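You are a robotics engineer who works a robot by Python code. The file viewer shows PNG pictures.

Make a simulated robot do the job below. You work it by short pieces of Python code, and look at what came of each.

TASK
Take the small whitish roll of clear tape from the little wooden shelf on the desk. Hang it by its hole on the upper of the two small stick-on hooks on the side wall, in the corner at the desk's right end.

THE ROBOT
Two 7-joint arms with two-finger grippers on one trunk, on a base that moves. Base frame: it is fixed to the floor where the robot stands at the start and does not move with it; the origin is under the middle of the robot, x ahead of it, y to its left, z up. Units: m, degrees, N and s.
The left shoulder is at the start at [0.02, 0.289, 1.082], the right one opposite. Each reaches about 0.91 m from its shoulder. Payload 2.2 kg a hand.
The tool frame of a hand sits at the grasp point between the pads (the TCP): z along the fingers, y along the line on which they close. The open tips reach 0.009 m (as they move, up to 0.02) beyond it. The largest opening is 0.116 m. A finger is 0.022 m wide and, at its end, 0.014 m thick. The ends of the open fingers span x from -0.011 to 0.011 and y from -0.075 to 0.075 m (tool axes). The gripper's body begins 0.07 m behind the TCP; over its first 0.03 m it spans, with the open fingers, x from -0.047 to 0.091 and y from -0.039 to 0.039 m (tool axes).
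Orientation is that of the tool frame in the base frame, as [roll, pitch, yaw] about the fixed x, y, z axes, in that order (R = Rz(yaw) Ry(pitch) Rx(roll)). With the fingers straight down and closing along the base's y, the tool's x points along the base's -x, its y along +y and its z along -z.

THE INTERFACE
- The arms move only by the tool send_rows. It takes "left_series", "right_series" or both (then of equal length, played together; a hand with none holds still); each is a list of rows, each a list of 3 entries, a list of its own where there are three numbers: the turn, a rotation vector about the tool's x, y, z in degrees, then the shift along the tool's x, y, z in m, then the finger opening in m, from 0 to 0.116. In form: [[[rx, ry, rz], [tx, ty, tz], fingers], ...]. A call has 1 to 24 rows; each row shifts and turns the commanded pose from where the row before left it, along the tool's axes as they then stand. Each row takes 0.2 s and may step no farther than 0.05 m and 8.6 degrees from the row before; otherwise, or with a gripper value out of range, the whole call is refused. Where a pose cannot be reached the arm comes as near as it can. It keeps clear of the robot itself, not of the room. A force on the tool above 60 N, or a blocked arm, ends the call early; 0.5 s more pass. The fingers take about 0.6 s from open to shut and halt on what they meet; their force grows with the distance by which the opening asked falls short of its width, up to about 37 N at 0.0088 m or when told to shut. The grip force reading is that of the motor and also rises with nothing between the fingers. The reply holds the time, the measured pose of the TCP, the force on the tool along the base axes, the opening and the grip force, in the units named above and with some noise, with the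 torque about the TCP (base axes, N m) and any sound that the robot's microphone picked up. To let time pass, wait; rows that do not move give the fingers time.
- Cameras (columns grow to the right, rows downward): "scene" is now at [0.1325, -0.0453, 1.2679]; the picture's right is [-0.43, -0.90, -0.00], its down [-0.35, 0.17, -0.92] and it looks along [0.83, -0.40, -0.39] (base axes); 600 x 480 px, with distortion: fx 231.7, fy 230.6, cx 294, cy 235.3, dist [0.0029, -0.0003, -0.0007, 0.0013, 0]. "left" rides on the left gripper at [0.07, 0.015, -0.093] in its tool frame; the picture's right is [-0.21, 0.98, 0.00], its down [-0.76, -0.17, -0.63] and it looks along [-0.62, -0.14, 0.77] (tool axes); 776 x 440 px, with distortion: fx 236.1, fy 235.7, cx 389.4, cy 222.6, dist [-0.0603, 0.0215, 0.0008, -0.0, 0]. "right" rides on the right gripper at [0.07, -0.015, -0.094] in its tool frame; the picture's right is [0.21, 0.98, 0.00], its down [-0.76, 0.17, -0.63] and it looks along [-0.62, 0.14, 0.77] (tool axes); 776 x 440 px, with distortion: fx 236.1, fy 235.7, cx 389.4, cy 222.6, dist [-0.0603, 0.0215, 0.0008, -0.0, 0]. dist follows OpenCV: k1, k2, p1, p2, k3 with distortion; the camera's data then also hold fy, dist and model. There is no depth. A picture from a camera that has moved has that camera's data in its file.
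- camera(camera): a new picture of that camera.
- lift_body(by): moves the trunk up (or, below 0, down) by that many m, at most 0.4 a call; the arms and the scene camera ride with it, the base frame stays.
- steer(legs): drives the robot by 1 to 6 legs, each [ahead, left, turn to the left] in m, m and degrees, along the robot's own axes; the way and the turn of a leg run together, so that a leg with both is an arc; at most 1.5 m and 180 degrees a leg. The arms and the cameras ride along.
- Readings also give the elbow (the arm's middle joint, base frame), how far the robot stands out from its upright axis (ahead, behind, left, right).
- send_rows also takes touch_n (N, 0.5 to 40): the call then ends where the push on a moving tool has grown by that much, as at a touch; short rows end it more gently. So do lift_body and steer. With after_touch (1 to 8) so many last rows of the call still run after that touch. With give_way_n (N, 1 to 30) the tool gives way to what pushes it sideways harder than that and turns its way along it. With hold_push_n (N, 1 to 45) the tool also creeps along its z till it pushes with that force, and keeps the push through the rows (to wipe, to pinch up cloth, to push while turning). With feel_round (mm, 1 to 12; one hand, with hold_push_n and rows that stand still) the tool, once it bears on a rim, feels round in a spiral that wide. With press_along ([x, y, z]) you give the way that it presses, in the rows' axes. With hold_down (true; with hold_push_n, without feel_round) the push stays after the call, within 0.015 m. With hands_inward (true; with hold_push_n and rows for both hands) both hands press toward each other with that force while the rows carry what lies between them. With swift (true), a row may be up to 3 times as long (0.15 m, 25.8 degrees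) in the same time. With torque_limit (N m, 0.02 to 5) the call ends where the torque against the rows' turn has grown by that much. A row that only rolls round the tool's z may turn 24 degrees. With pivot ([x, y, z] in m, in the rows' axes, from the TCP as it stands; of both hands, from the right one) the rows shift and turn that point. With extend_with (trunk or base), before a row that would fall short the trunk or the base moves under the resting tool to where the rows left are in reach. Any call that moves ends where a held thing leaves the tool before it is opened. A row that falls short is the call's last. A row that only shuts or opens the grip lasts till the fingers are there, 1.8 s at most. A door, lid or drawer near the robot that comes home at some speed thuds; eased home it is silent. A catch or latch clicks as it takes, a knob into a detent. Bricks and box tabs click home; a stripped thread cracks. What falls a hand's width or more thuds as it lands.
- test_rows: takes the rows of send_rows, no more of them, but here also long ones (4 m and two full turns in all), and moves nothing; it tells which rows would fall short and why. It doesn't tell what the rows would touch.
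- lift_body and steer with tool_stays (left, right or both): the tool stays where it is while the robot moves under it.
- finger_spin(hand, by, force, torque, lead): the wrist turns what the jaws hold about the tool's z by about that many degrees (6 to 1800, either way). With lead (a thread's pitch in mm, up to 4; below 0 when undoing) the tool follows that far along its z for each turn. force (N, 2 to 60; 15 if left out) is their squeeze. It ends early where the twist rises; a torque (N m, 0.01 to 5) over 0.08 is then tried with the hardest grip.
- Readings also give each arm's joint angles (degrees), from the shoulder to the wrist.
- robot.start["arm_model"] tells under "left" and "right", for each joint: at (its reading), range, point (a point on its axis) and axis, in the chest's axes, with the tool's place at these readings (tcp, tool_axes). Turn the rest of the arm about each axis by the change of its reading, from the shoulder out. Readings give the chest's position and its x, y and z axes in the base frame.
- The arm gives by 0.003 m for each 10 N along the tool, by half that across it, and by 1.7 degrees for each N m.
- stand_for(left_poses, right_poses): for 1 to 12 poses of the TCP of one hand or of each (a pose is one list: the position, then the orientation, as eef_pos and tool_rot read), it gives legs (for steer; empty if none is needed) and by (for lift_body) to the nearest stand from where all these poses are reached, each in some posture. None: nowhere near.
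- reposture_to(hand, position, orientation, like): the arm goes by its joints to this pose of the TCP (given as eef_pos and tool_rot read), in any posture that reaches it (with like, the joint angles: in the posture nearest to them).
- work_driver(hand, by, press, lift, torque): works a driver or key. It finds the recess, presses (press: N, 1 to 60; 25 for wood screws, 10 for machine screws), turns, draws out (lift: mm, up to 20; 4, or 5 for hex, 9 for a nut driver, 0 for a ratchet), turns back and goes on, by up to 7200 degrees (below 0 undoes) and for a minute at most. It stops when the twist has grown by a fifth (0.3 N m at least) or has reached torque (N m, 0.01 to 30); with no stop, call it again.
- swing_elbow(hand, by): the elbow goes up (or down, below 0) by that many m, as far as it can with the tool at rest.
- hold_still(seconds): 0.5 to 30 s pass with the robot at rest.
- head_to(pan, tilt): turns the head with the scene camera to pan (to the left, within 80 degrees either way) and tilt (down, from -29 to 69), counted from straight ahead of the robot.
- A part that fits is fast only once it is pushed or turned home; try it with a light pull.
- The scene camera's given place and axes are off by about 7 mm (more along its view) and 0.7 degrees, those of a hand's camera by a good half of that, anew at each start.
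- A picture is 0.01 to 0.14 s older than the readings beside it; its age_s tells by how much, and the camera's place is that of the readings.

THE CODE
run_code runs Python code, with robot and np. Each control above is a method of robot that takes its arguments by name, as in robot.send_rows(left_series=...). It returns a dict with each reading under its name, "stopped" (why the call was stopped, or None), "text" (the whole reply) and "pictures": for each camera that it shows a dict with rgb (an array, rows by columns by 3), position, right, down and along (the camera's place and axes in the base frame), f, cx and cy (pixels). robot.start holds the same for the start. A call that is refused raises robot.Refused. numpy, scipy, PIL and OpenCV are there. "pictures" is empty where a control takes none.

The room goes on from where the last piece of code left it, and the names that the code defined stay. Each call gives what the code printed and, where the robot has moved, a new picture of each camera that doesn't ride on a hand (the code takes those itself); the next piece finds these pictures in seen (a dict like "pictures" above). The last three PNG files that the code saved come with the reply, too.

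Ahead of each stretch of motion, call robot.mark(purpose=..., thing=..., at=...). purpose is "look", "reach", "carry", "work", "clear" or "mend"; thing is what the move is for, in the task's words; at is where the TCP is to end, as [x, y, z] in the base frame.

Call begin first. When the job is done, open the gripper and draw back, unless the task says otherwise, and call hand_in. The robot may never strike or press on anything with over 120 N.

Request:
begin()

```text
The code runs in /workdir/runs/start0.
clock: 0.0
left_eef_pos: [0.4624, 0.1023, 1.2233]
left_tool_rot: [179.9, -0.2, 180.0]
left_contact_force: [-0.2, 0.0, 0.3]
left_moment: [0.0, 0.01, 0.02]
left_width: 0.1147
left_grasp_force: 0.1
left_joint angles: [163.0, -4.5, 25.0, 75.7, -3.2, -86.8, 25.3]
left_elbow: [0.1537, 0.2461, 1.4189]
right_eef_pos: [0.3743, -0.2916, 1.1827]
right_tool_rot: [179.9, -0.1, -180.0]
right_contact_force: [0.4, 0.5, 0.3]
right_moment: [0.01, 0.03, -0.02]
right_width: 0.1141
right_grasp_force: 0.1
right_joint angles: [169.9, 36.0, 36.6, 106.7, -34.8, -88.0, 39.1]
right_elbow: [0.0975, -0.4866, 1.3812]
trunk travel left (down, up): [-0.226, 0.264]
robot x, y, heading: [-0.0001, -0.0024, 0.3]
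stands out: [0.514, 0.312, 0.348, 0.573]
chest position: [0.002, -0.0025, 1.0815]
chest axes: [[1.0, 0.0, -0.0029], [0.0, 1.0, 0.0018], [0.0029, -0.0018, 1.0]]
head pan, tilt: [-25.4, 22.6]
at 0 s; pictures: scene
```

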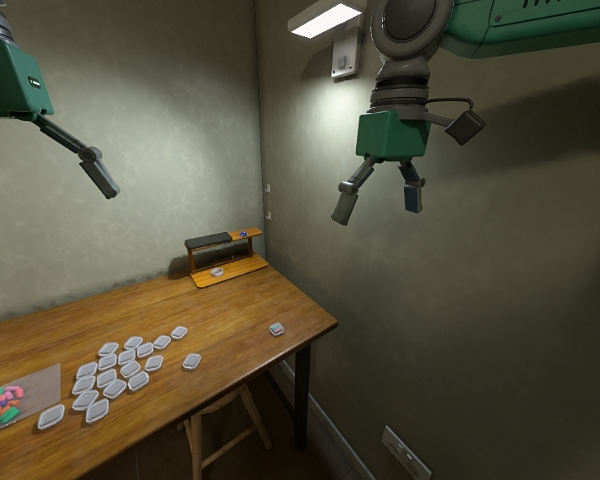

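```python
from PIL import Image
import cv2
print(robot.start.keys())
print(robot.start['arm_model'])
def save(p,name,crop=None,s=1):
    im=Image.fromarray(p['rgb'])
    if crop: im=im.crop(crop)
    if s!=1: im=im.resize((int(im.width*s),int(im.height*s)),Image.LANCZOS)
    im.save(name)
r=robot.camera(camera='scene'); S0=r['pictures']['scene']
print({k:v for k,v in S0.items() if k!='rgb'})
save(S0,'a.png',(160,160,320,320),6)
L0=robot.camera(camera='left')['pictures']['left']
R0=robot.camera(camera='right')['pictures']['right']
save(L0,'b.png',None,1.5);save(R0,'c.png',None,1.5)
```

```text
dict_keys(['stopped', 'text', 'clock', 'left_eef_pos', 'left_tool_rot', 'left_contact_force', 'left_moment', 'left_width', 'left_grasp_force', 'left_joint angles', 'left_elbow', 'right_eef_pos', 'right_tool_rot', 'right_contact_force', 'right_moment', 'right_width', 'right_grasp_force', 'right_joint angles', 'right_elbow', 'trunk travel left (down, up)', 'robot x, y, heading', 'stands out', 'chest position', 'chest axes', 'head pan, tilt', 'pictures', 'arm_model'])
{'left': {'at': [162.96, -4.49, 24.99, 75.72, -3.22, -86.85, 25.34], 'range': [[-66.0, 170.0], [-23.0, 147.0], [-147.0, 147.0], [2.0, 144.0], [-164.0, 164.0], [-115.0, 115.0], [-172.0, 172.0]], 'point': [[0.0168, 0.2176, 0.0007], [0.0168, 0.2905, 0.0006], [0.0484, 0.2821, 0.1048], [0.149, 0.2495, 0.3387], [0.2482, 0.2044, 0.3645], [0.4544, 0.1067, 0.3532], [0.4547, 0.1066, 0.2982]], 'axis': [[0.0, -1.0, 0.0018], [-0.957, 0.0005, 0.2902], [-0.2893, 0.0766, -0.9542], [0.4249, 0.9035, -0.0563], [-0.9026, 0.4275, 0.0496], [-0.4281, -0.9037, 0.0002], [-0.0049, 0.0025, 1.0]], 'slides': [False, False, False, False, False, False, False], 'tcp': [0.4554, 0.1062, 0.1456], 'tool_axes': [[-1.0, 0.0001, -0.0049], [0.0002, 1.0, -0.0025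], [0.0049, -0.0025, -1.0]]}, 'right': {'at': [169.93, 36.03, 36.55, 106.71, -34.82, -88.04, 39.11], 'range': [[-66.0, 170.0], [-23.0, 147.0], [-147.0, 147.0], [2.0, 144.0], [-164.0, 164.0], [-115.0, 115.0], [-172.0, 172.0]], 'point': [[0.0168, -0.2137, 0.0015], [0.0168, -0.2867, 0.0016], [0.032, -0.3507, 0.0887], [0.0941, -0.4851, 0.2984], [0.1893, -0.4306, 0.3207], [0.3665, -0.2866, 0.3135], [0.3668, -0.2867, 0.2585]], 'axis': [[0.0, -1.0, 0.0018], [0.9851, -0.0003, -0.1719], [0.139, -0.5867, 0.7978], [-0.5055, 0.6507, 0.5666], [0.7756, 0.6304, -0.0319], [0.6308, -0.7759, 0.005], [0.0049, -0.0025, -1.0]], 'slides': [False, False, False, False, False, False, False], 'tcp': [0.3675, -0.2871, 0.1058], 'tool_axes': [[-1.0, 0.0, -0.0049], [0.0, 1.0, -0.0025], [0.0049, -0.0025, -1.0]]}}
{'position': array([ 0.1325, -0.0453,  1.2679]), 'right': array([-4.297e-01, -9.030e-01, -3.000e-04]), 'down': array([-0.3499,  0.1669, -0.9218]), 'along': array([ 0.8324, -0.396 , -0.3877]), 'f': 231.7, 'cx': 294.0, 'cy': 235.3, 'fy': 230.6, 'dist': array([ 0.0029, -0.0003, -0.0007,  0.0013,  0.    ]), 'model': 'radial', 'age_s': 0.02}
at 0 s; pictures: a.png, b.png, c.png
```

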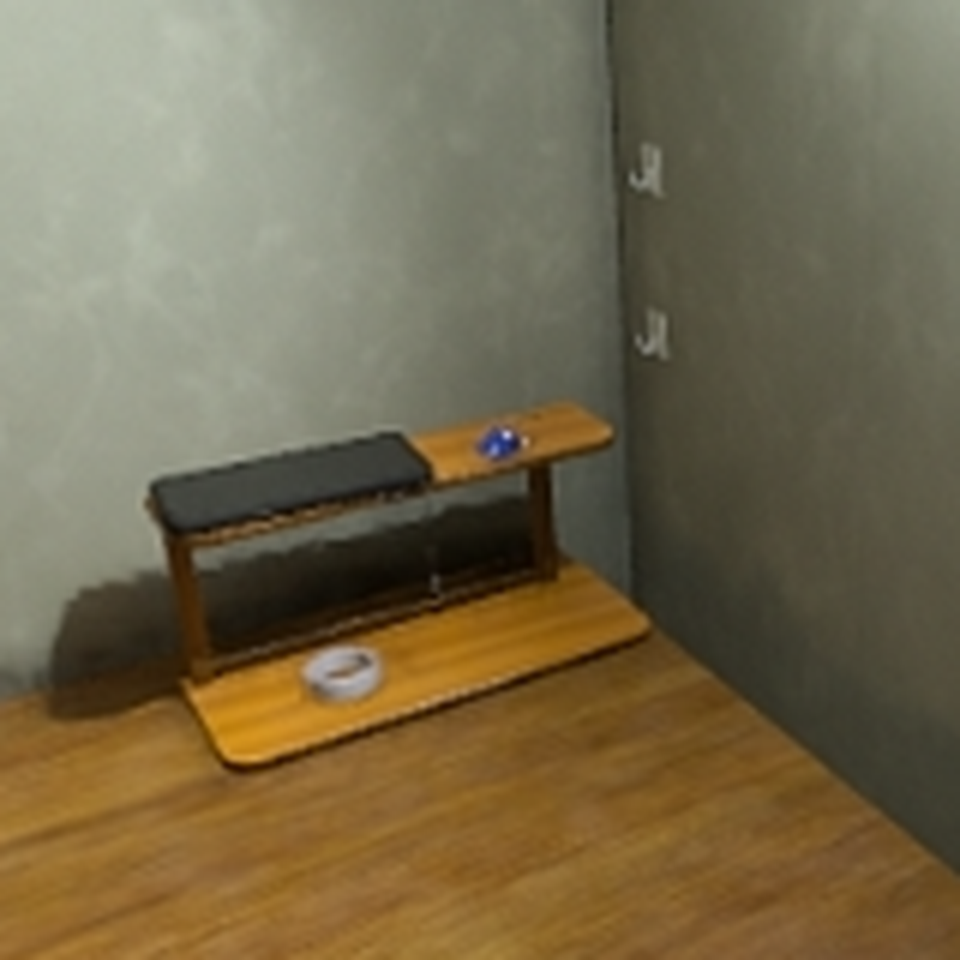

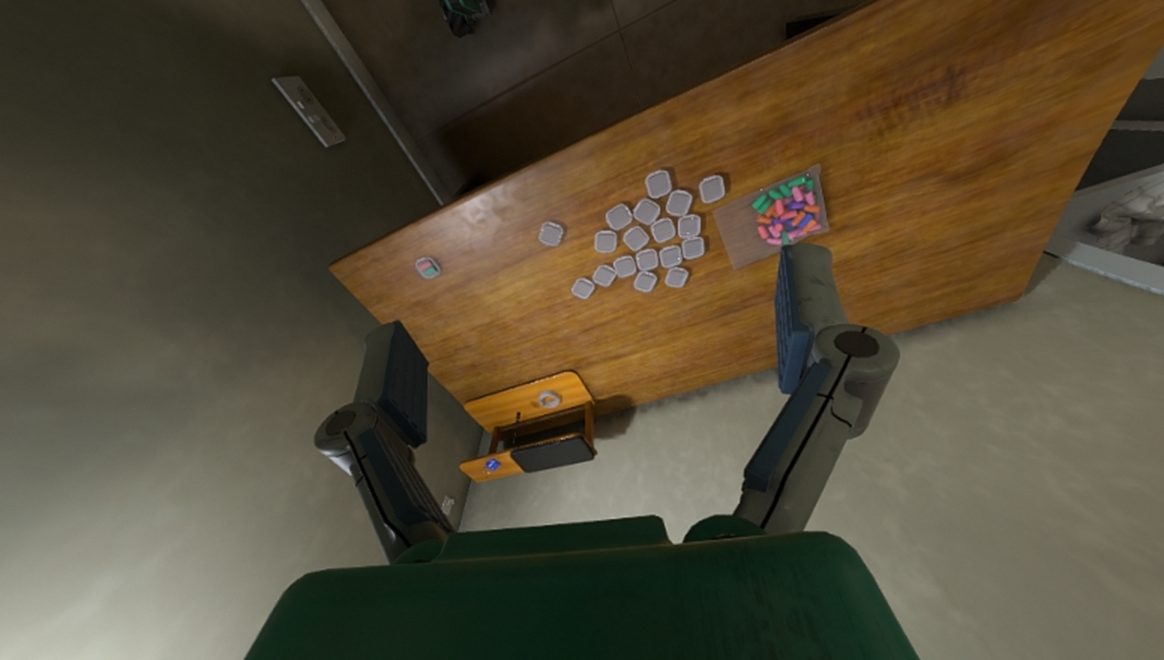

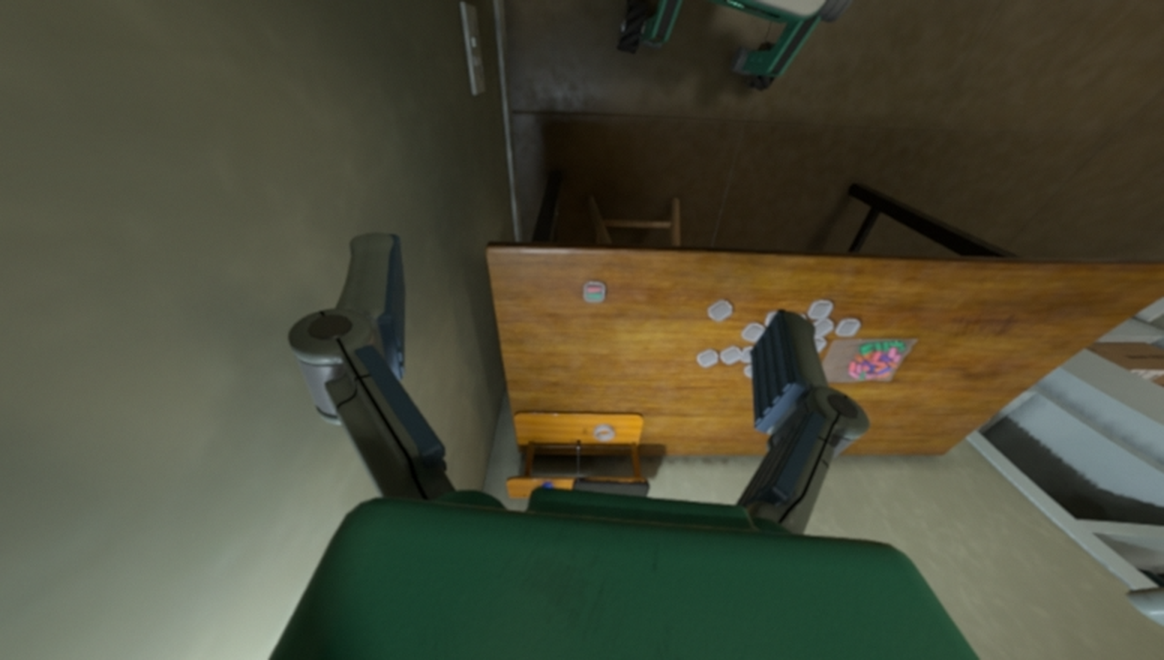

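```python
from scipy.spatial.transform import Rotation as Rot
def K(p): return np.array([[p['f'],0,p['cx']],[0,p.get('fy',p['f']),p['cy']],[0,0,1.]])
def RM(p): return np.array([p['right'],p['down'],p['along']]).T
def ray(p,u,v):
    x=cv2.undistortPointsIter(np.array([[[u,v]]],float),K(p),np.array(p.get('dist',np.zeros(5)),float),None,None,(3,100,1e-9))[0,0]
    d=RM(p)@np.array([x[0],x[1],1]); return np.array(p['position']),d/np.linalg.norm(d)
def proj(p,X):
    X=np.atleast_2d(X).astype(float); c=(X-p['position'])@RM(p)
    return cv2.projectPoints(c,np.zeros(3),np.zeros(3),K(p),np.array(p.get('dist',np.zeros(5)),float))[0][:,0]
def tri(obs):
    A=np.zeros((3,3));b=np.zeros(3)
    for p,u,v in obs:
        o,d=ray(p,u,v);M=np.eye(3)-np.outer(d,d);A+=M;b+=M@o
    X=np.linalg.solve(A,b)
    return X,[np.round(proj(p,X)[0]-[u,v],1) for p,u,v in obs]
def hit(p,u,v,ax,val):
    o,d=ray(p,u,v);return o+d*(val-o[ax])/d[ax]
from PIL import ImageDraw
def zoom(p,name,crop,s,pts=None,step=10,gam=1):
    a=p['rgb']
    if gam!=1: a=(255*(a/255.)**gam).astype(np.uint8)
    im=Image.fromarray(a).crop(crop);im=im.resize((im.width*s,im.height*s),Image.BICUBIC)
    d=ImageDraw.Draw(im)
    for u in range(-(-crop[0]//step)*step,crop[2],step):
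        x=(u-crop[0]+.5)*s;d.line([x,0,x,8],fill='yellow');d.text((x+2,8),str(u),fill='yellow')
    for v in range(-(-crop[1]//step)*step,crop[3],step):
        y=(v-crop[1]+.5)*s;d.line([0,y,8,y],fill='yellow');d.text((10,y-5),str(v),fill='yellow')
    if pts is not None:
        for u,v in pts:
            x=(u-crop[0]+.5)*s;y=(v-crop[1]+.5)*s;d.ellipse([x-1.5,y-1.5,x+1.5,y+1.5],fill='red')
    im.save(name)
np.set_printoptions(precision=4,suppress=True)
zoom(L0,'a.png',(280,230,420,360),7)
zoom(R0,'b.png',(320,250,450,345),7)
zoom(S0,'c.png',(175,175,295,295),8)
```

```text
at 0 s; pictures: a.png, b.png, c.png
```

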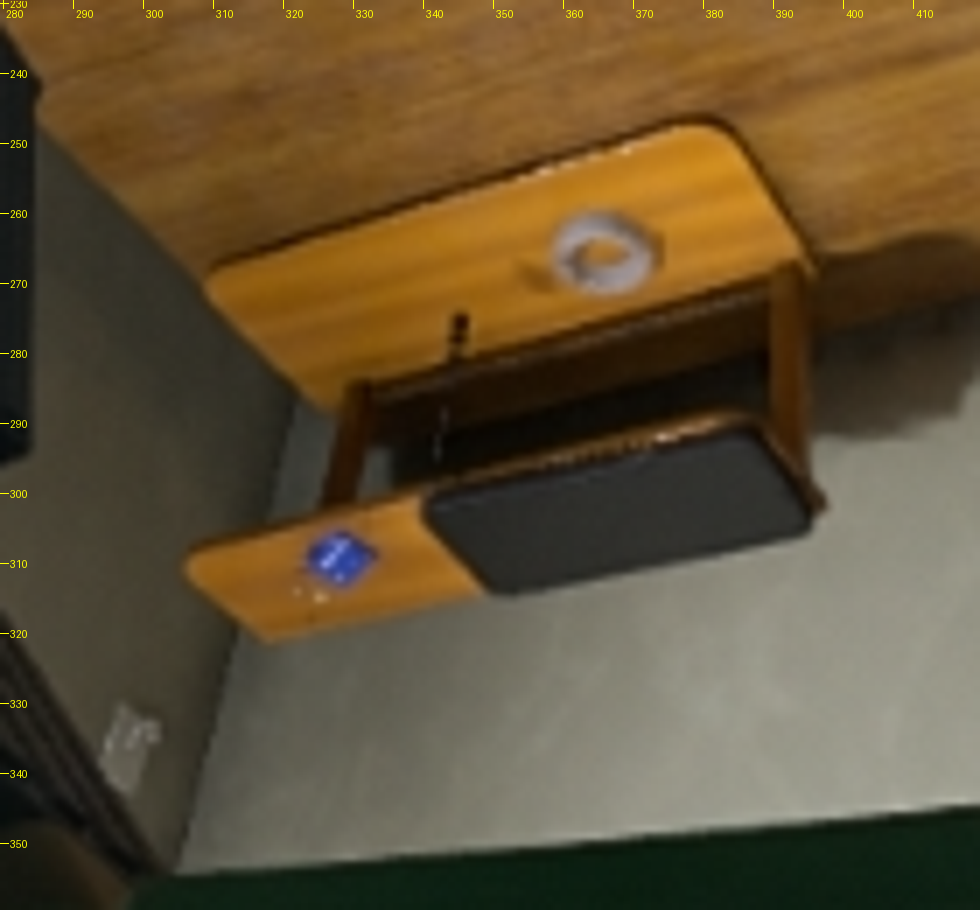

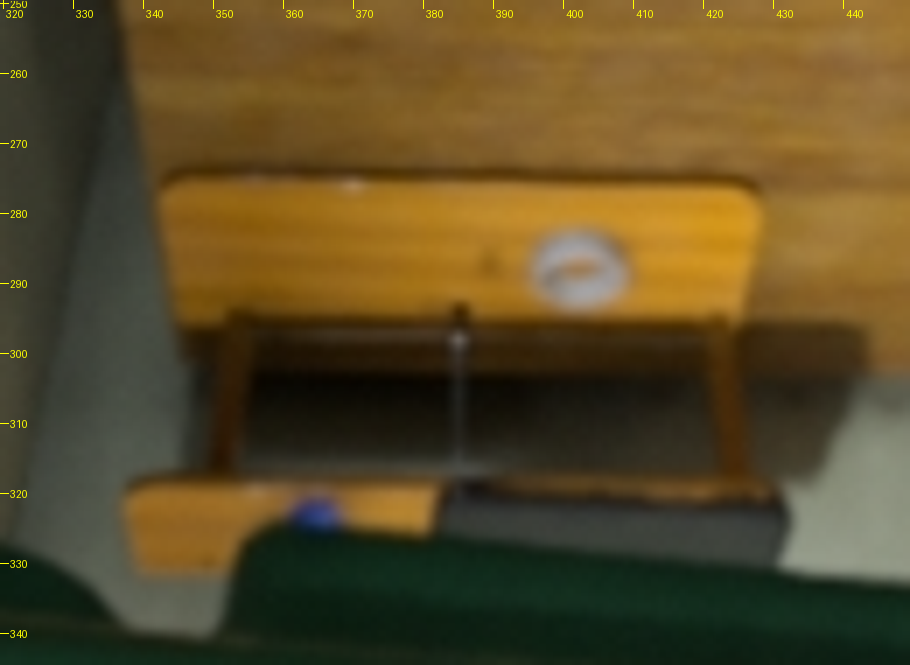

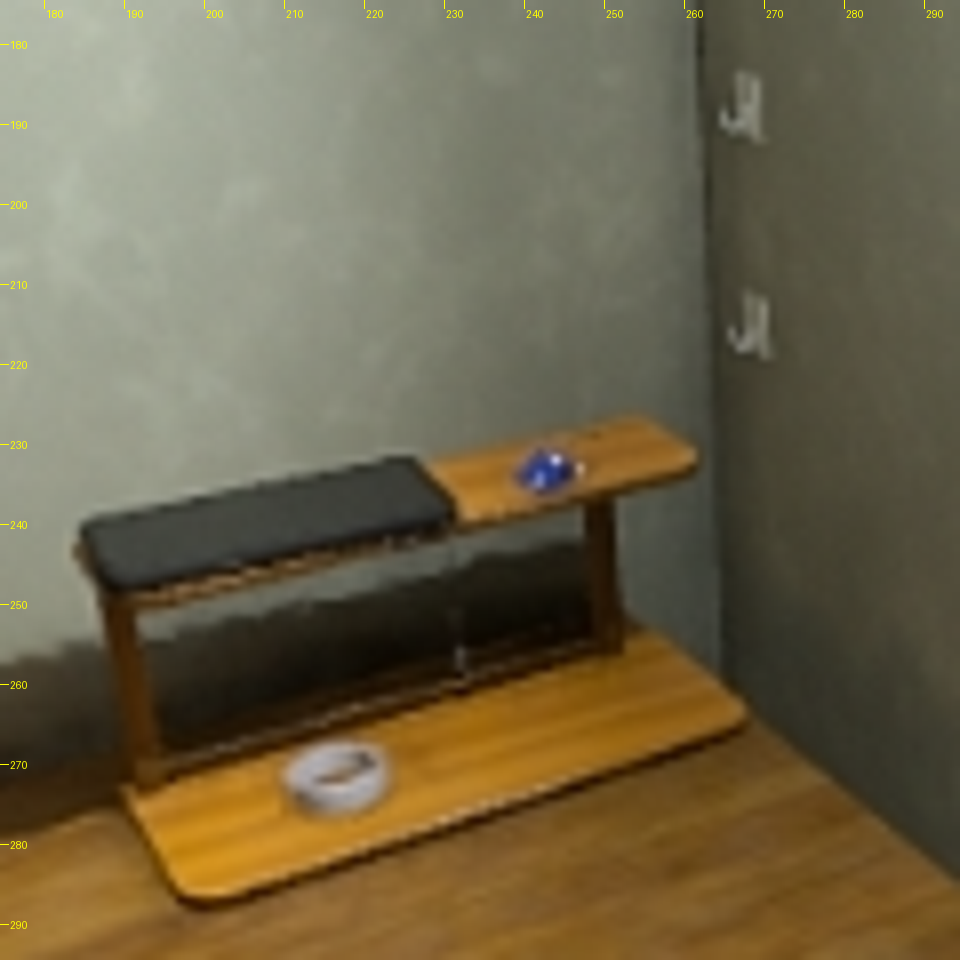

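```python
print('roll',tri([(S0,216.6,271.5),(L0,365.8,265.8),(R0,402.3,288)]))
print('blue',tri([(S0,242.7,233.4),(L0,328,309.3),(R0,364.7,323.5)]))
print('desk corner',tri([(S0,338.5,323),(L0,219.5,178),(R0,324.5,164.5)]))
print('box',tri([(S0,276.5,329),(L0,285,178),(R0,396,194.5)]))
print('box2',tri([(S0,192,361),(L0,367.5,156),(R0,480,207)]))
print('low hook',tri([(S0,268.7,215),(L0,297.5,336.5)]))
print('lower board FL',tri([(S0,197,288.5),(L0,382,245.5),(R0,428.5,276.5)]))
print('lower board FR',tri([(S0,268.5,264),(L0,308,269),(R0,342,275)]))
print('upper board FR',tri([(S0,262.5,232),(L0,305,309),(R0,337,319)]))
print('upper board BR',tri([(S0,255,226.5),(L0,317.5,321.5),(R0,339,331.5)]))
print('lower board BL',tri([(S0,189.5,273),(L0,396,268),(R0,425.5,296)]))
print('phone FL',tri([(S0,189.5,248.5),(L0,387.5,290),(R0,432,322)]))
zoom(S0,'a.png',(0,0,600,480),2,step=50,gam=.7)
```

```text
roll (array([ 1.0043, -0.105 ,  0.7656]), [array([-1.2, -0.1]), array([-0.6, -0.9]), array([-0.8,  0.4])])
blue (array([ 1.0296, -0.2299,  0.9038]), [array([-1.4, -0.3]), array([-0.6, -1.6]), array([-1.3,  0.8])])
desk corner (array([ 0.5873, -0.4113,  0.7352]), [array([-1.5, -2.1]), array([ 0.5, -2.7]), array([-1.8, -0.6])])
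box (array([ 0.624 , -0.2193,  0.7553]), [array([-0.9, -1.3]), array([ 0.1, -1.8]), array([-1.1, -0. ])])
box2 (array([0.613 , 0.0121, 0.7574]), [array([-1.8, -0.8]), array([-0.6, -1.7]), array([-1.5,  0.2])])
low hook (array([ 1.1662, -0.4002,  0.9209]), [array([ 0.1, -0.2]), array([ 0.2, -0.3])])
lower board FL (array([ 0.9305, -0.0263,  0.7553]), [array([-0.3, -0.3]), array([-0.1, -0.6]), array([-0.3,  0.1])])
lower board FR (array([ 0.9941, -0.3262,  0.7512]), [array([-0.7, -0. ]), array([-0.3, -0.6]), array([-0.7,  0.3])])
upper board FR (array([ 1.0364, -0.3183,  0.8922]), [array([-1.1, -0.3]), array([-0.6, -0.6]), array([-0.9, -0.1])])
upper board BR (array([ 1.1147, -0.3066,  0.8951]), [array([-1.4, -0.6]), array([-0.6, -1.2]), array([-1.2, -0.2])])
lower board BL (array([ 1.0414, -0.0039,  0.7633]), [array([-1.3,  0.2]), array([-0.8, -1. ]), array([-0.8,  0.8])])
phone FL (array([ 0.9761, -0.0207,  0.9005]), [array([-2.1, -0.1]), array([-1.3, -0.5]), array([-1.1, -0. ])])
at 0 s; pictures: a.png
```

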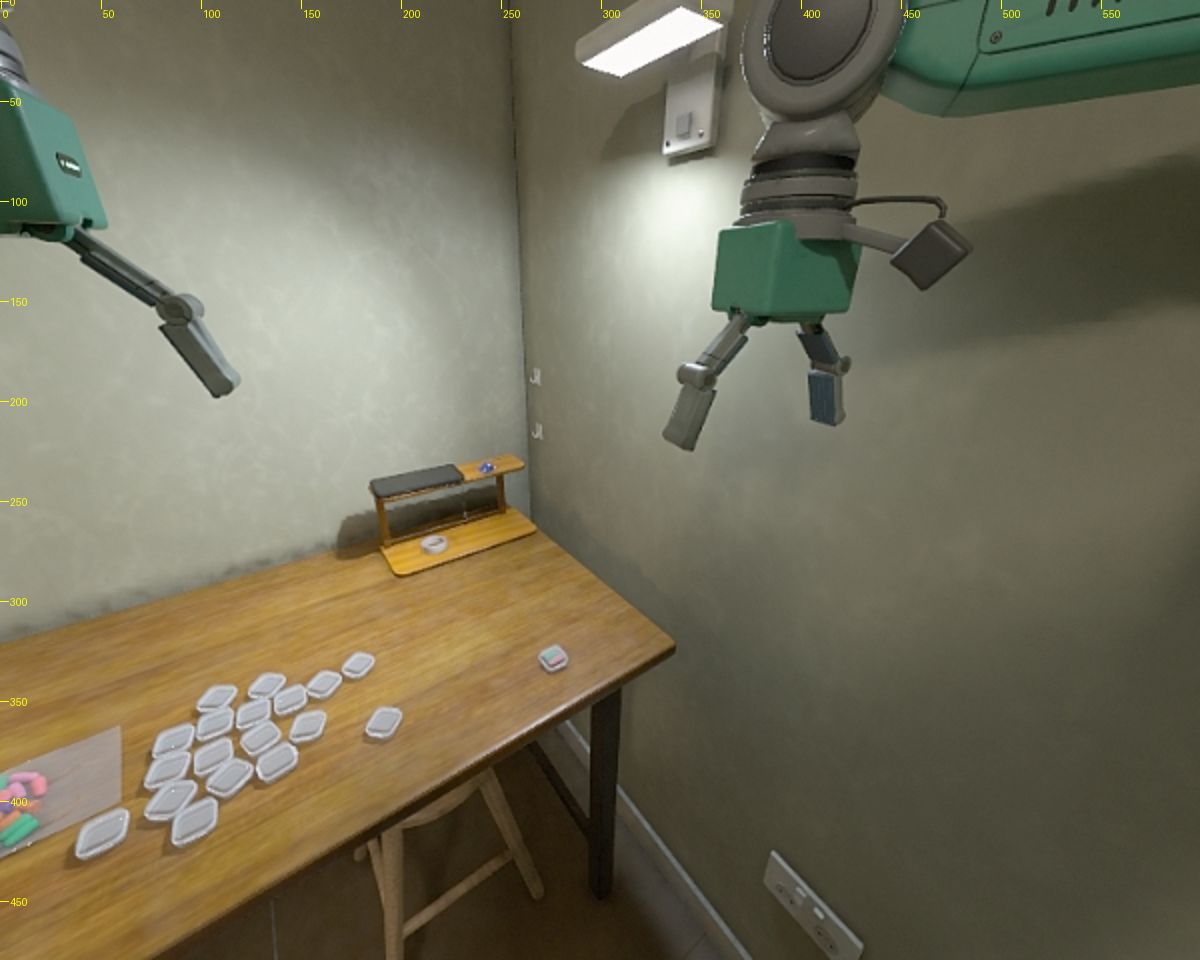

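```python
# desk front edge & floor lines
for p,pts in [(R0,[(324.5,164.5),(500,168),(700,174),(775,176)]),(L0,[(219.5,178),(400,91),(583,1)]),(S0,[(338.5,323),(200,403),(72,478)])]:
    P=np.array([hit(p,u,v,2,0.745) for u,v in pts]); d=P[-1]-P[0]; print(P,np.degrees(np.arctan2(d[1],d[0]))-90)
zoom(R0,'a.png',(300,0,700,200),3,step=20,gam=.5)
zoom(S0,'b.png',(320,60,500,240),5,step=10,gam=.7)
zoom(S0,'c.png',(150,330,400,480),4,step=20,gam=.5)
```

```text
[[ 0.5827 -0.4049  0.745 ]
 [ 0.4979  0.0193  0.745 ]
 [ 0.3975  0.536   0.745 ]
 [ 0.3702  0.7058  0.745 ]] 10.8321392915595
[[ 0.5909 -0.4092  0.745 ]
 [ 0.4927  0.1196  0.745 ]
 [ 0.4174  0.4724  0.745 ]] 11.136120742775432
[[ 0.5695 -0.4034  0.745 ]
 [ 0.5042  0.0005  0.745 ]
 [ 0.4699  0.2037  0.745 ]] 9.31171385982789
at 0 s; pictures: a.png, b.png, c.png
```

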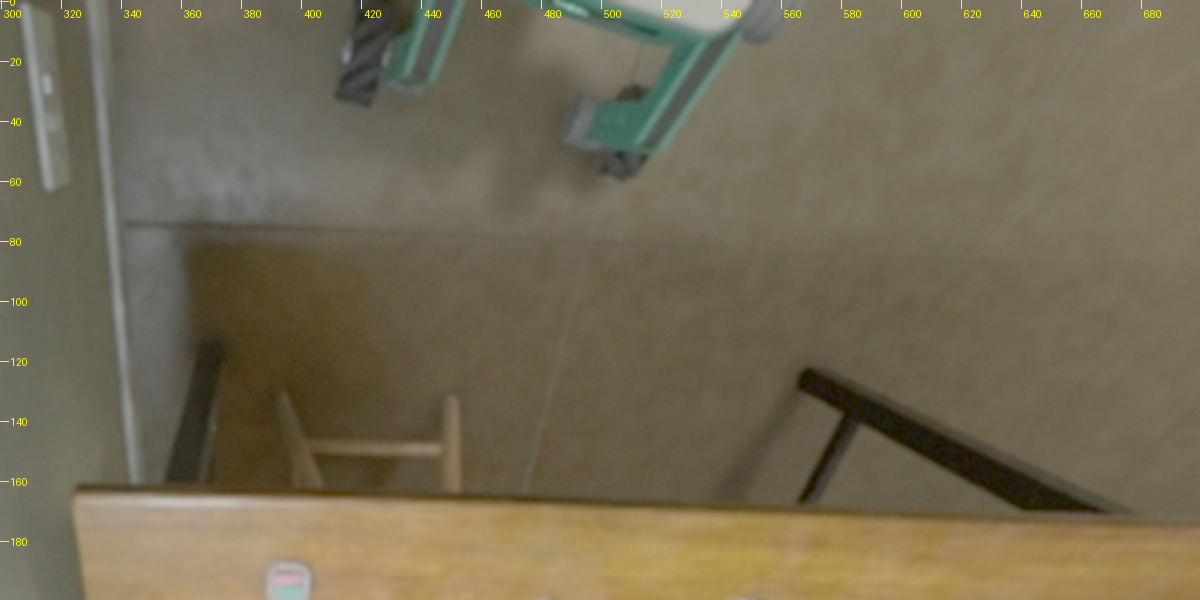

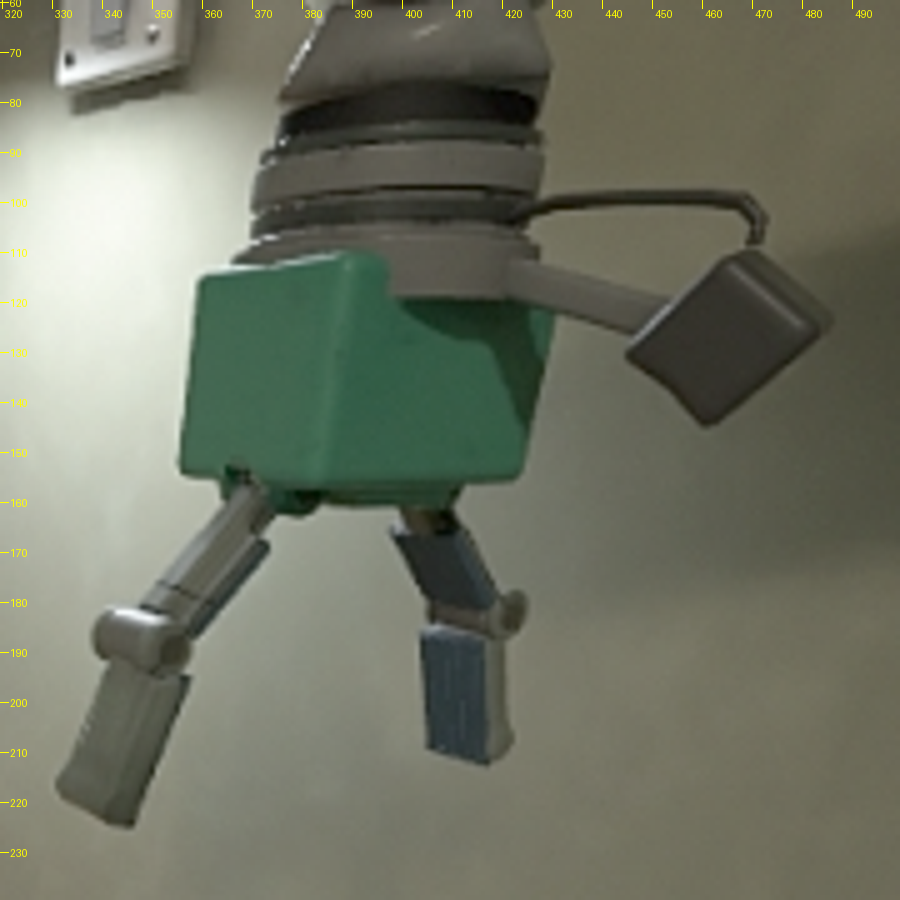

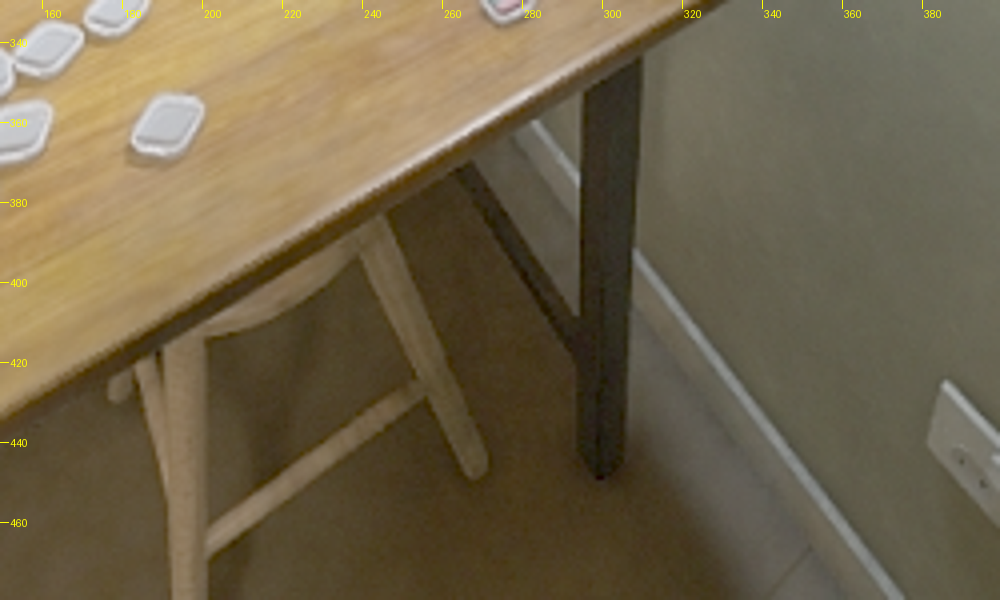

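```python
TH=np.radians(11.0)
U=np.array([np.cos(TH),np.sin(TH),0]);V=np.array([-np.sin(TH),np.cos(TH),0]);Z=np.array([0,0,1.])
W=np.array([U,V,Z]).T
def toR(X): return np.asarray(X)@W
def toB(X): return np.asarray(X)@W.T
def hitR(p,u,v,ax,val):
    o,d=ray(p,u,v);o=toR(o);d=toR(d);return o+d*(val-o[ax])/d[ax]
print('wheels',hit(R0,417,35,2,0.06),hit(R0,507,59,2,0.06))
print('stool legs',hitR(R0,393,130,2,0),hitR(R0,450,131,2,0),hitR(S0,268,449,2,0))
print('desk legs',hitR(R0,370,113,2,0),hitR(S0,300,449,2,0),hitR(R0,568,122,2,0))
X,e=tri([(S0,386,425),(R0,314.5,63),(L0,217.5,98.5)]);print('socket',toR(X),e)
print('desk back',hitR(R0,500,304,2,.745),hitR(R0,630,302,2,.745),hitR(L0,480,256,2,.745),hitR(S0,50,310,2,.745))
for n,X in dict(roll=[1.0043,-0.105,0.7656],lowhook=[1.1662,-0.4002,0.9209],lFL=[0.9305,-0.0263,0.7553],lFR=[0.9941,-0.3262,0.7512],uFR=[1.0364,-0.3183,0.8922],uBR=[1.1147,-0.3066,0.8951],phone=[0.9761,-0.0207,0.9005],dc=[0.5873,-0.4113,0.7352]).items(): print(n,toR(X))
vw=-0.615
print('upper hook',hitR(S0,268,187.5,1,vw),'corner',hitR(S0,262,187.5,1,vw))
print('lamp plate',hitR(S0,331,77,1,vw+.01),hitR(S0,357,72,1,vw+.01),hitR(S0,365,0,1,vw+.01))
for uu in [(288,22),(291,33),(310,38),(361,13),(340,3)]: print(uu,hitR(S0,*uu,0,0.6),hitR(S0,*uu,2,1.58))
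# camera body in the tool frame
def pose(r,h='right'): return np.array(r[h+'_eef_pos']),Rot.from_euler('xyz',r[h+'_tool_rot'],degrees=True).as_matrix()
p0,R0m=pose(robot.start)
for uv,y in [((445,130),-.003),((461,145),-.006),((483,125),-.01),((467,111),-.006),((486,123),-.03),((472,101),-.018)]:
    o,d=ray(S0,*uv);o=(o-p0)@R0m;d=d@R0m;print(uv,o+d*(y-o[1])/d[1])
print(proj(S0,R0['position']),proj(S0,p0),proj(S0,p0+R0m@[0,0.058,0.009]),proj(S0,p0+R0m@[0,-0.058,0.009]))
```

```text
wheels [ 0.2737 -0.1931  0.06  ] [0.2651 0.2123 0.06  ]
stool legs [ 0.6438 -0.3257  0.    ] [ 0.6399 -0.0203  0.    ] [ 0.6524 -0.3176  0.    ]
desk legs [ 0.5601 -0.4461  0.    ] [ 0.5689 -0.4311 -0.    ] [0.5663 0.6046 0.    ]
socket [ 0.3149 -0.5927  0.3922] [array([ 0.6, -1.7]), array([-0.1,  0.9]), array([ 0.8, -1.8])]
desk back [1.1008 0.125  0.745 ] [1.087  0.6916 0.745 ] [1.1087 0.0906 0.745 ] [1.086  0.2164 0.745 ]
roll [ 0.9658 -0.2947  0.7656]
lowhook [ 1.0684 -0.6154  0.9209]
lFL [ 0.9084 -0.2034  0.7553]
lFR [ 0.9136 -0.5099  0.7512]
uFR [ 0.9566 -0.5102  0.8922]
uBR [ 1.0357 -0.5137  0.8951]
phone [ 0.9542 -0.2066  0.9005]
dc [ 0.498  -0.5158  0.7352]
upper hook [ 1.0638 -0.615   1.0556] corner [ 1.1216 -0.615   1.0465]
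lamp plate [ 0.6744 -0.605   1.4241] [ 0.5835 -0.605   1.4194] [ 0.5793 -0.605   1.5535]
(288, 22) [ 0.6    -0.408   1.4793] [ 0.8279 -0.5691  1.58  ]
(291, 33) [ 0.6    -0.4152  1.4636] [ 0.8848 -0.6209  1.58  ]
(310, 38) [ 0.6    -0.4651  1.4649] [ 0.8798 -0.6962  1.58  ]
(361, 13) [ 0.6    -0.6193  1.5407] [ 0.6689 -0.6984  1.58  ]
(340, 3) [ 0.6    -0.548   1.5416] [ 0.6672 -0.6151  1.58  ]
(445, 130) [ 0.0738 -0.003  -0.0924]
(461, 145) [ 0.0915 -0.006  -0.0785]
(483, 125) [ 0.1038 -0.01   -0.0957]
(467, 111) [ 0.0888 -0.006  -0.1082]
(486, 123) [ 0.0951 -0.03   -0.0982]
(472, 101) [ 0.0837 -0.018  -0.1177]
[[449.0993 128.432 ]] [[376.9356 202.4423]] [[343.1374 213.6498]] [[404.8196 204.0081]]
at 0 s; pictures: none, as the robot has not moved
```

```python
from scipy.optimize import least_squares
AM=robot.start['arm_model']['right']
def fk(q):
    R=np.eye(3);t=np.zeros(3);pts=[]
    for i in range(7):
        a=np.array(AM['axis'][i]);a=a/np.linalg.norm(a);p=np.array(AM['point'][i])
        pts.append(R@p+t)
        Ri=Rot.from_rotvec(a*np.radians(q[i]-AM['at'][i])).as_matrix()
        t=t+R@(p-Ri@p);R=R@Ri
    return R@np.array(AM['tcp'])+t,R@np.array(AM['tool_axes']).T,np.array(pts)
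lo,hi=np.array(AM['range']).T
def ik(p,Rm,q0,w=2e-5):
    def f(q):
        a,b,_=fk(q);return np.r_[a-p,0.3*Rot.from_matrix(b@Rm.T).as_rotvec(),w*(q-q0)]
    s=least_squares(f,np.clip(q0,lo+.01,hi-.01),bounds=(lo,hi));return s.x,np.linalg.norm(s.fun[:6])
def Rpick(a,yaw=0):
    a=np.radians(a);z=np.array([np.cos(a),0,-np.sin(a)]);y=np.array([0,1.,0]);return Rot.from_euler('z',yaw,degrees=True).as_matrix()@np.array([np.cross(y,z),y,z]).T
def Rhang(a,b=0): return Rot.from_euler('y',b,degrees=True).as_matrix()@Rot.from_euler('x',-90,degrees=True).as_matrix()@Rpick(a)
from scipy.spatial.transform import Slerp
def sim(u0,v0,hd,lift,b=0,verbose=True):
    C=Rot.from_euler('z',hd,degrees=True).as_matrix();c=np.array([u0,v0,1.0815+lift])
    q=np.array(AM['at']);p,Rm,_=fk(q)
    way=[(C@p+c,C@Rm),(np.array([.88,-.295,.87]),Rpick(45)),(np.array([.963,-.295,.779]),Rpick(45)),(np.array([.87,-.295,.87]),Rpick(45)),(np.array([.95,-.48,1.055]),Rhang(45,b)),(np.array([1.062,-.585,1.05]),Rhang(45,b))]
    print('stand',u0,v0,hd,lift,b)
    for (pa,Ra),(pb,Rb) in zip(way,way[1:]):
        sl=Slerp([0,1],Rot.from_matrix([Ra,Rb]))
        for s in np.linspace(0,1,7)[1:]:
            q,e=ik(C.T@(pa+(pb-pa)*s-c),C.T@sl(s).as_matrix(),q)
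        pts=fk(q)[2]@C.T+c
        print('  ',np.round(q),round(e,4),'elbow',np.round(pts[3],2),'wrist',np.round(pts[5],2))
sim(.26,0.0,0,0);sim(.25,0,10,0);sim(.25,0,10,-.08,15);sim(.24,-.02,15,-.0,20)
def eul(Rroom): return list(Rot.from_matrix(W@Rroom).as_euler('xyz',degrees=True))
print(robot.stand_for(right_poses=[list(toB([.963,-.295,.779]))+eul(Rpick(45)),list(toB([1.062,-.585,1.05]))+eul(Rhang(45,10))])['text'])
```

```text
stand 0.26 0.0 0 0 0
   [ 122.   36.   34.  108. -136.  -38.  101.] 0.0 elbow [ 0.55 -0.49  1.22] wrist [ 0.73 -0.3   1.02]
   [ 105.   27.   36.   84. -137.  -29.  101.] 0.0 elbow [ 0.6  -0.44  1.15] wrist [ 0.82 -0.3   0.93]
   [ 122.   37.   34.  110. -137.  -40.  102.] 0.0 elbow [ 0.54 -0.49  1.22] wrist [ 0.72 -0.3   1.02]
   [ 131.   10.    3.   93. -136.  -66.   58.] 0.0 elbow [ 0.57 -0.35  1.3 ] wrist [ 0.8  -0.33  1.06]
   [ 112.   16.    2.   52. -133.  -45.   44.] 0.0 elbow [ 0.61 -0.38  1.19] wrist [ 0.92 -0.44  1.05]
stand 0.25 0 10 0 0
   [ 129.   50.   27.  116. -140.  -44.  101.] 0.0 elbow [ 0.57 -0.51  1.22] wrist [ 0.73 -0.3   1.02]
   [ 109.   42.   32.   94. -145.  -34.  106.] 0.0 elbow [ 0.63 -0.46  1.15] wrist [ 0.82 -0.3   0.93]
   [ 130.   51.   26.  118. -141.  -45.  102.] 0.0 elbow [ 0.56 -0.52  1.21] wrist [ 0.72 -0.3   1.02]
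   [ 137.   21.   -3.  102. -141.  -72.   59.] 0.0 elbow [ 0.59 -0.37  1.31] wrist [ 0.8  -0.33  1.06]
   [ 122.   27.   -4.   66. -141.  -51.   51.] 0.0 elbow [ 0.63 -0.4   1.23] wrist [ 0.92 -0.44  1.05]
stand 0.25 0 10 -0.08 15
   [ 143.   48.   22.  117. -124.  -42.   92.] 0.0 elbow [ 0.53 -0.51  1.19] wrist [ 0.73 -0.3   1.02]
   [ 122.   42.   28.   98. -132.  -33.   96.] 0.0 elbow [ 0.61 -0.46  1.13] wrist [ 0.82 -0.3   0.93]
   [ 144.   49.   22.  119. -125.  -43.   92.] 0.0 elbow [ 0.53 -0.51  1.19] wrist [ 0.72 -0.3   1.02]
   [ 150.   21.   -3.   99. -125.  -58.   29.] 0.0 elbow [ 0.53 -0.37  1.28] wrist [ 0.81 -0.33  1.09]
   [ 132.   28.   -2.   63. -119.  -41.   13.] 0.0 elbow [ 0.6 -0.4  1.2] wrist [ 0.92 -0.44  1.09]
stand 0.24 -0.02 15 -0.0 20
   [ 133.   54.   23.  119. -141.  -47.  103.] 0.0 elbow [ 0.58 -0.52  1.21] wrist [ 0.73 -0.3   1.02]
   [ 112.   46.   29.   97. -146.  -36.  109.] 0.0 elbow [ 0.64 -0.47  1.16] wrist [ 0.82 -0.3   0.93]
   [ 133.   55.   23.  121. -141.  -48.  103.] 0.0 elbow [ 0.58 -0.53  1.21] wrist [ 0.72 -0.3   1.02]
   [ 145.   23.   -7.  103. -127.  -60.   35.] 0.0 elbow [ 0.57 -0.38  1.34] wrist [ 0.81 -0.33  1.11]
   [ 130.   31.   -7.   69. -123.  -43.   20.] 0.0 elbow [ 0.63 -0.41  1.26] wrist [ 0.92 -0.44  1.1 ]
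legs: [[0.375, 0.0, 0.0], [0.0, 0.0, 15.0]]
by: 0.0
at 0 s; pictures: scene
```

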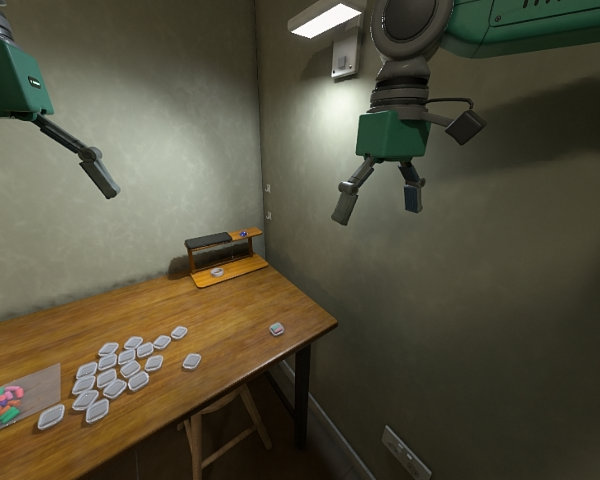

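```python
hd=np.radians(16);bp=toB([.26,.07,0])
at=bp+Rot.from_euler('z',hd).apply([0.3743,-0.2916,1.1827])
robot.mark(purpose='reach',thing='roll of clear tape',at=[float(x) for x in at])
r=robot.steer(legs=[[0.257,0.085,15.7]]);print(r['text'])
S1=robot.camera(camera='scene')['pictures']['scene']
L1=robot.camera(camera='left')['pictures']['left']
R1=robot.camera(camera='right')['pictures']['right']
save(L1,'a.png',None,1.5);save(R1,'b.png',None,1.5)
```

```text
clock: 2.6
left_eef_pos: [0.6564, 0.3433, 1.2255]
left_tool_rot: [179.9, 0.0, -164.0]
left_contact_force: [-0.1, 0.3, -0.1]
left_moment: [-0.01, 0.02, 0.02]
left_width: 0.1147
left_grasp_force: 0.1
left_joint angles: [163.0, -4.5, 25.0, 75.7, -3.2, -87.0, 25.3]
left_elbow: [0.3191, 0.3974, 1.4209]
right_eef_pos: [0.6824, -0.0583, 1.1824]
right_tool_rot: [179.9, -0.1, -164.0]
right_contact_force: [-0.1, -0.5, -0.4]
right_moment: [-0.02, -0.03, 0.02]
right_width: 0.1141
right_grasp_force: 0.0
right_joint angles: [169.9, 36.0, 36.5, 106.7, -34.8, -88.0, 39.1]
right_elbow: [0.4709, -0.3206, 1.3777]
trunk travel left (down, up): [-0.226, 0.264]
robot x, y, heading: [0.2416, 0.1184, 16.4]
stands out: [0.514, 0.303, 0.348, 0.573]
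chest position: [0.2443, 0.1185, 1.0824]
chest axes: [[0.9612, 0.2759, -0.0028], [-0.2759, 0.9612, 0.0018], [0.0032, -0.0009, 1.0]]
head pan, tilt: [-25.4, 22.6]
at 3 s; pictures: scene, a.png, b.png
```

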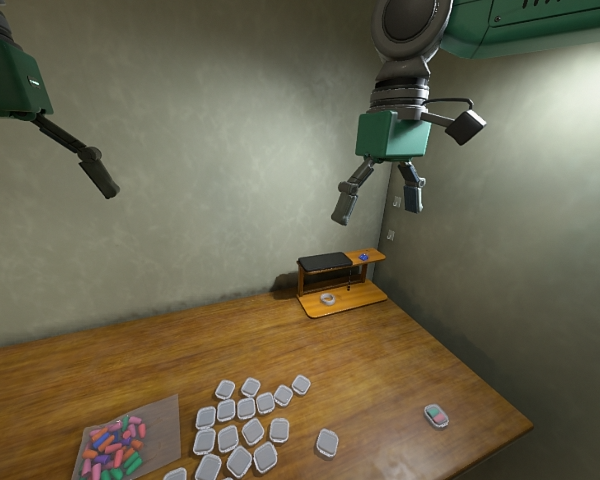

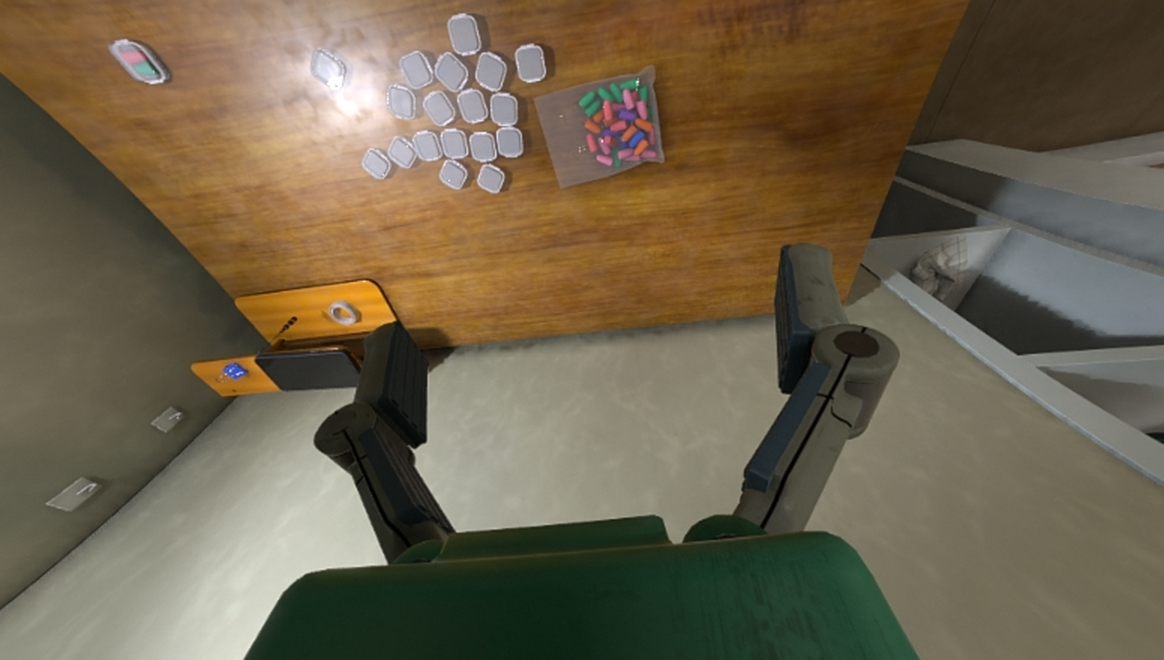

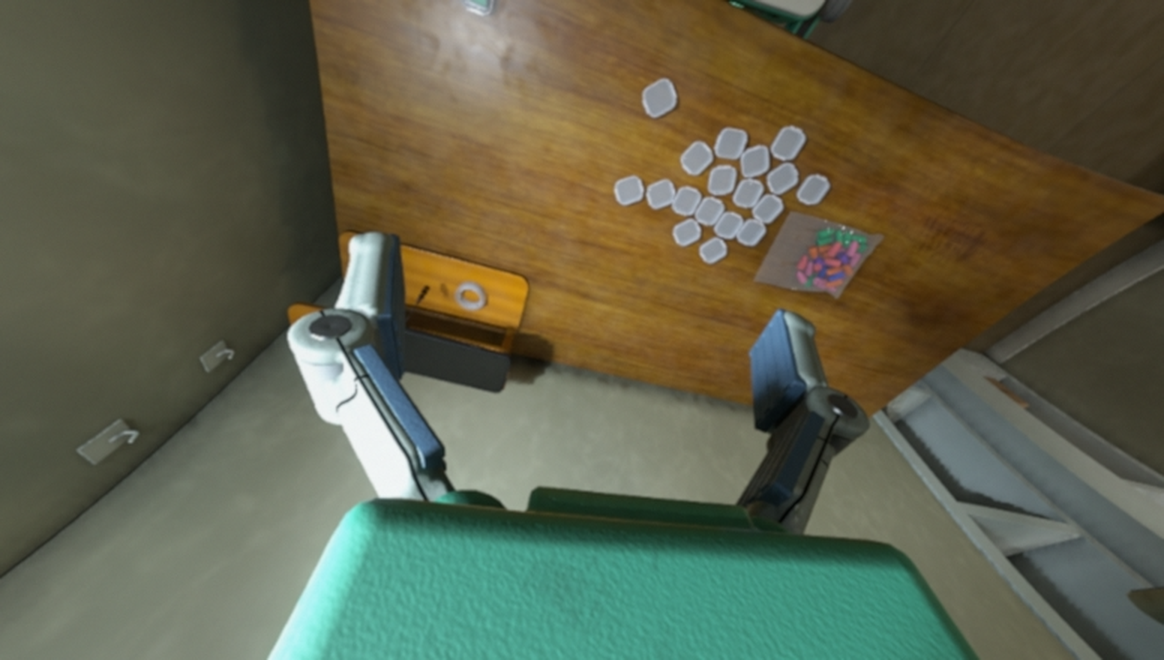

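```python
def shot(cam,n=6):
    ps=[robot.camera(camera=cam)['pictures'][cam] for i in range(n)]
    p=dict(ps[-1]);p['rgb']=np.mean([q['rgb'] for q in ps],0).round().astype(np.uint8)
    for k in ('position','right','down','along'): p[k]=np.mean([q[k] for q in ps],0)
    return p
S1=shot('scene');L1=shot('left');R1=shot('right')
def multi(name,items):
    ims=[]
    for it in items:
        zoom(it[0],'/tmp/t.jpg'.replace('.jpg','.bmp'),*it[1:]);ims.append(Image.open('/tmp/t.bmp').copy())
    o=Image.new('RGB',(sum(i.width for i in ims),max(i.height for i in ims)));x=0
    for i in ims:o.paste(i,(x,0));x+=i.width
    o.save(name)
multi('a.png',[(R1,(45,270,100,320),10),(L1,(25,305,75,355),10),(S1,(385,188,410,218),16)])
multi('b.png',[(R1,(265,160,365,270),7),(L1,(150,175,270,275),7)])
multi('c.png',[(S1,(290,220,400,325),9)])
```

```text
at 3 s; pictures: a.png, b.png, c.png
```

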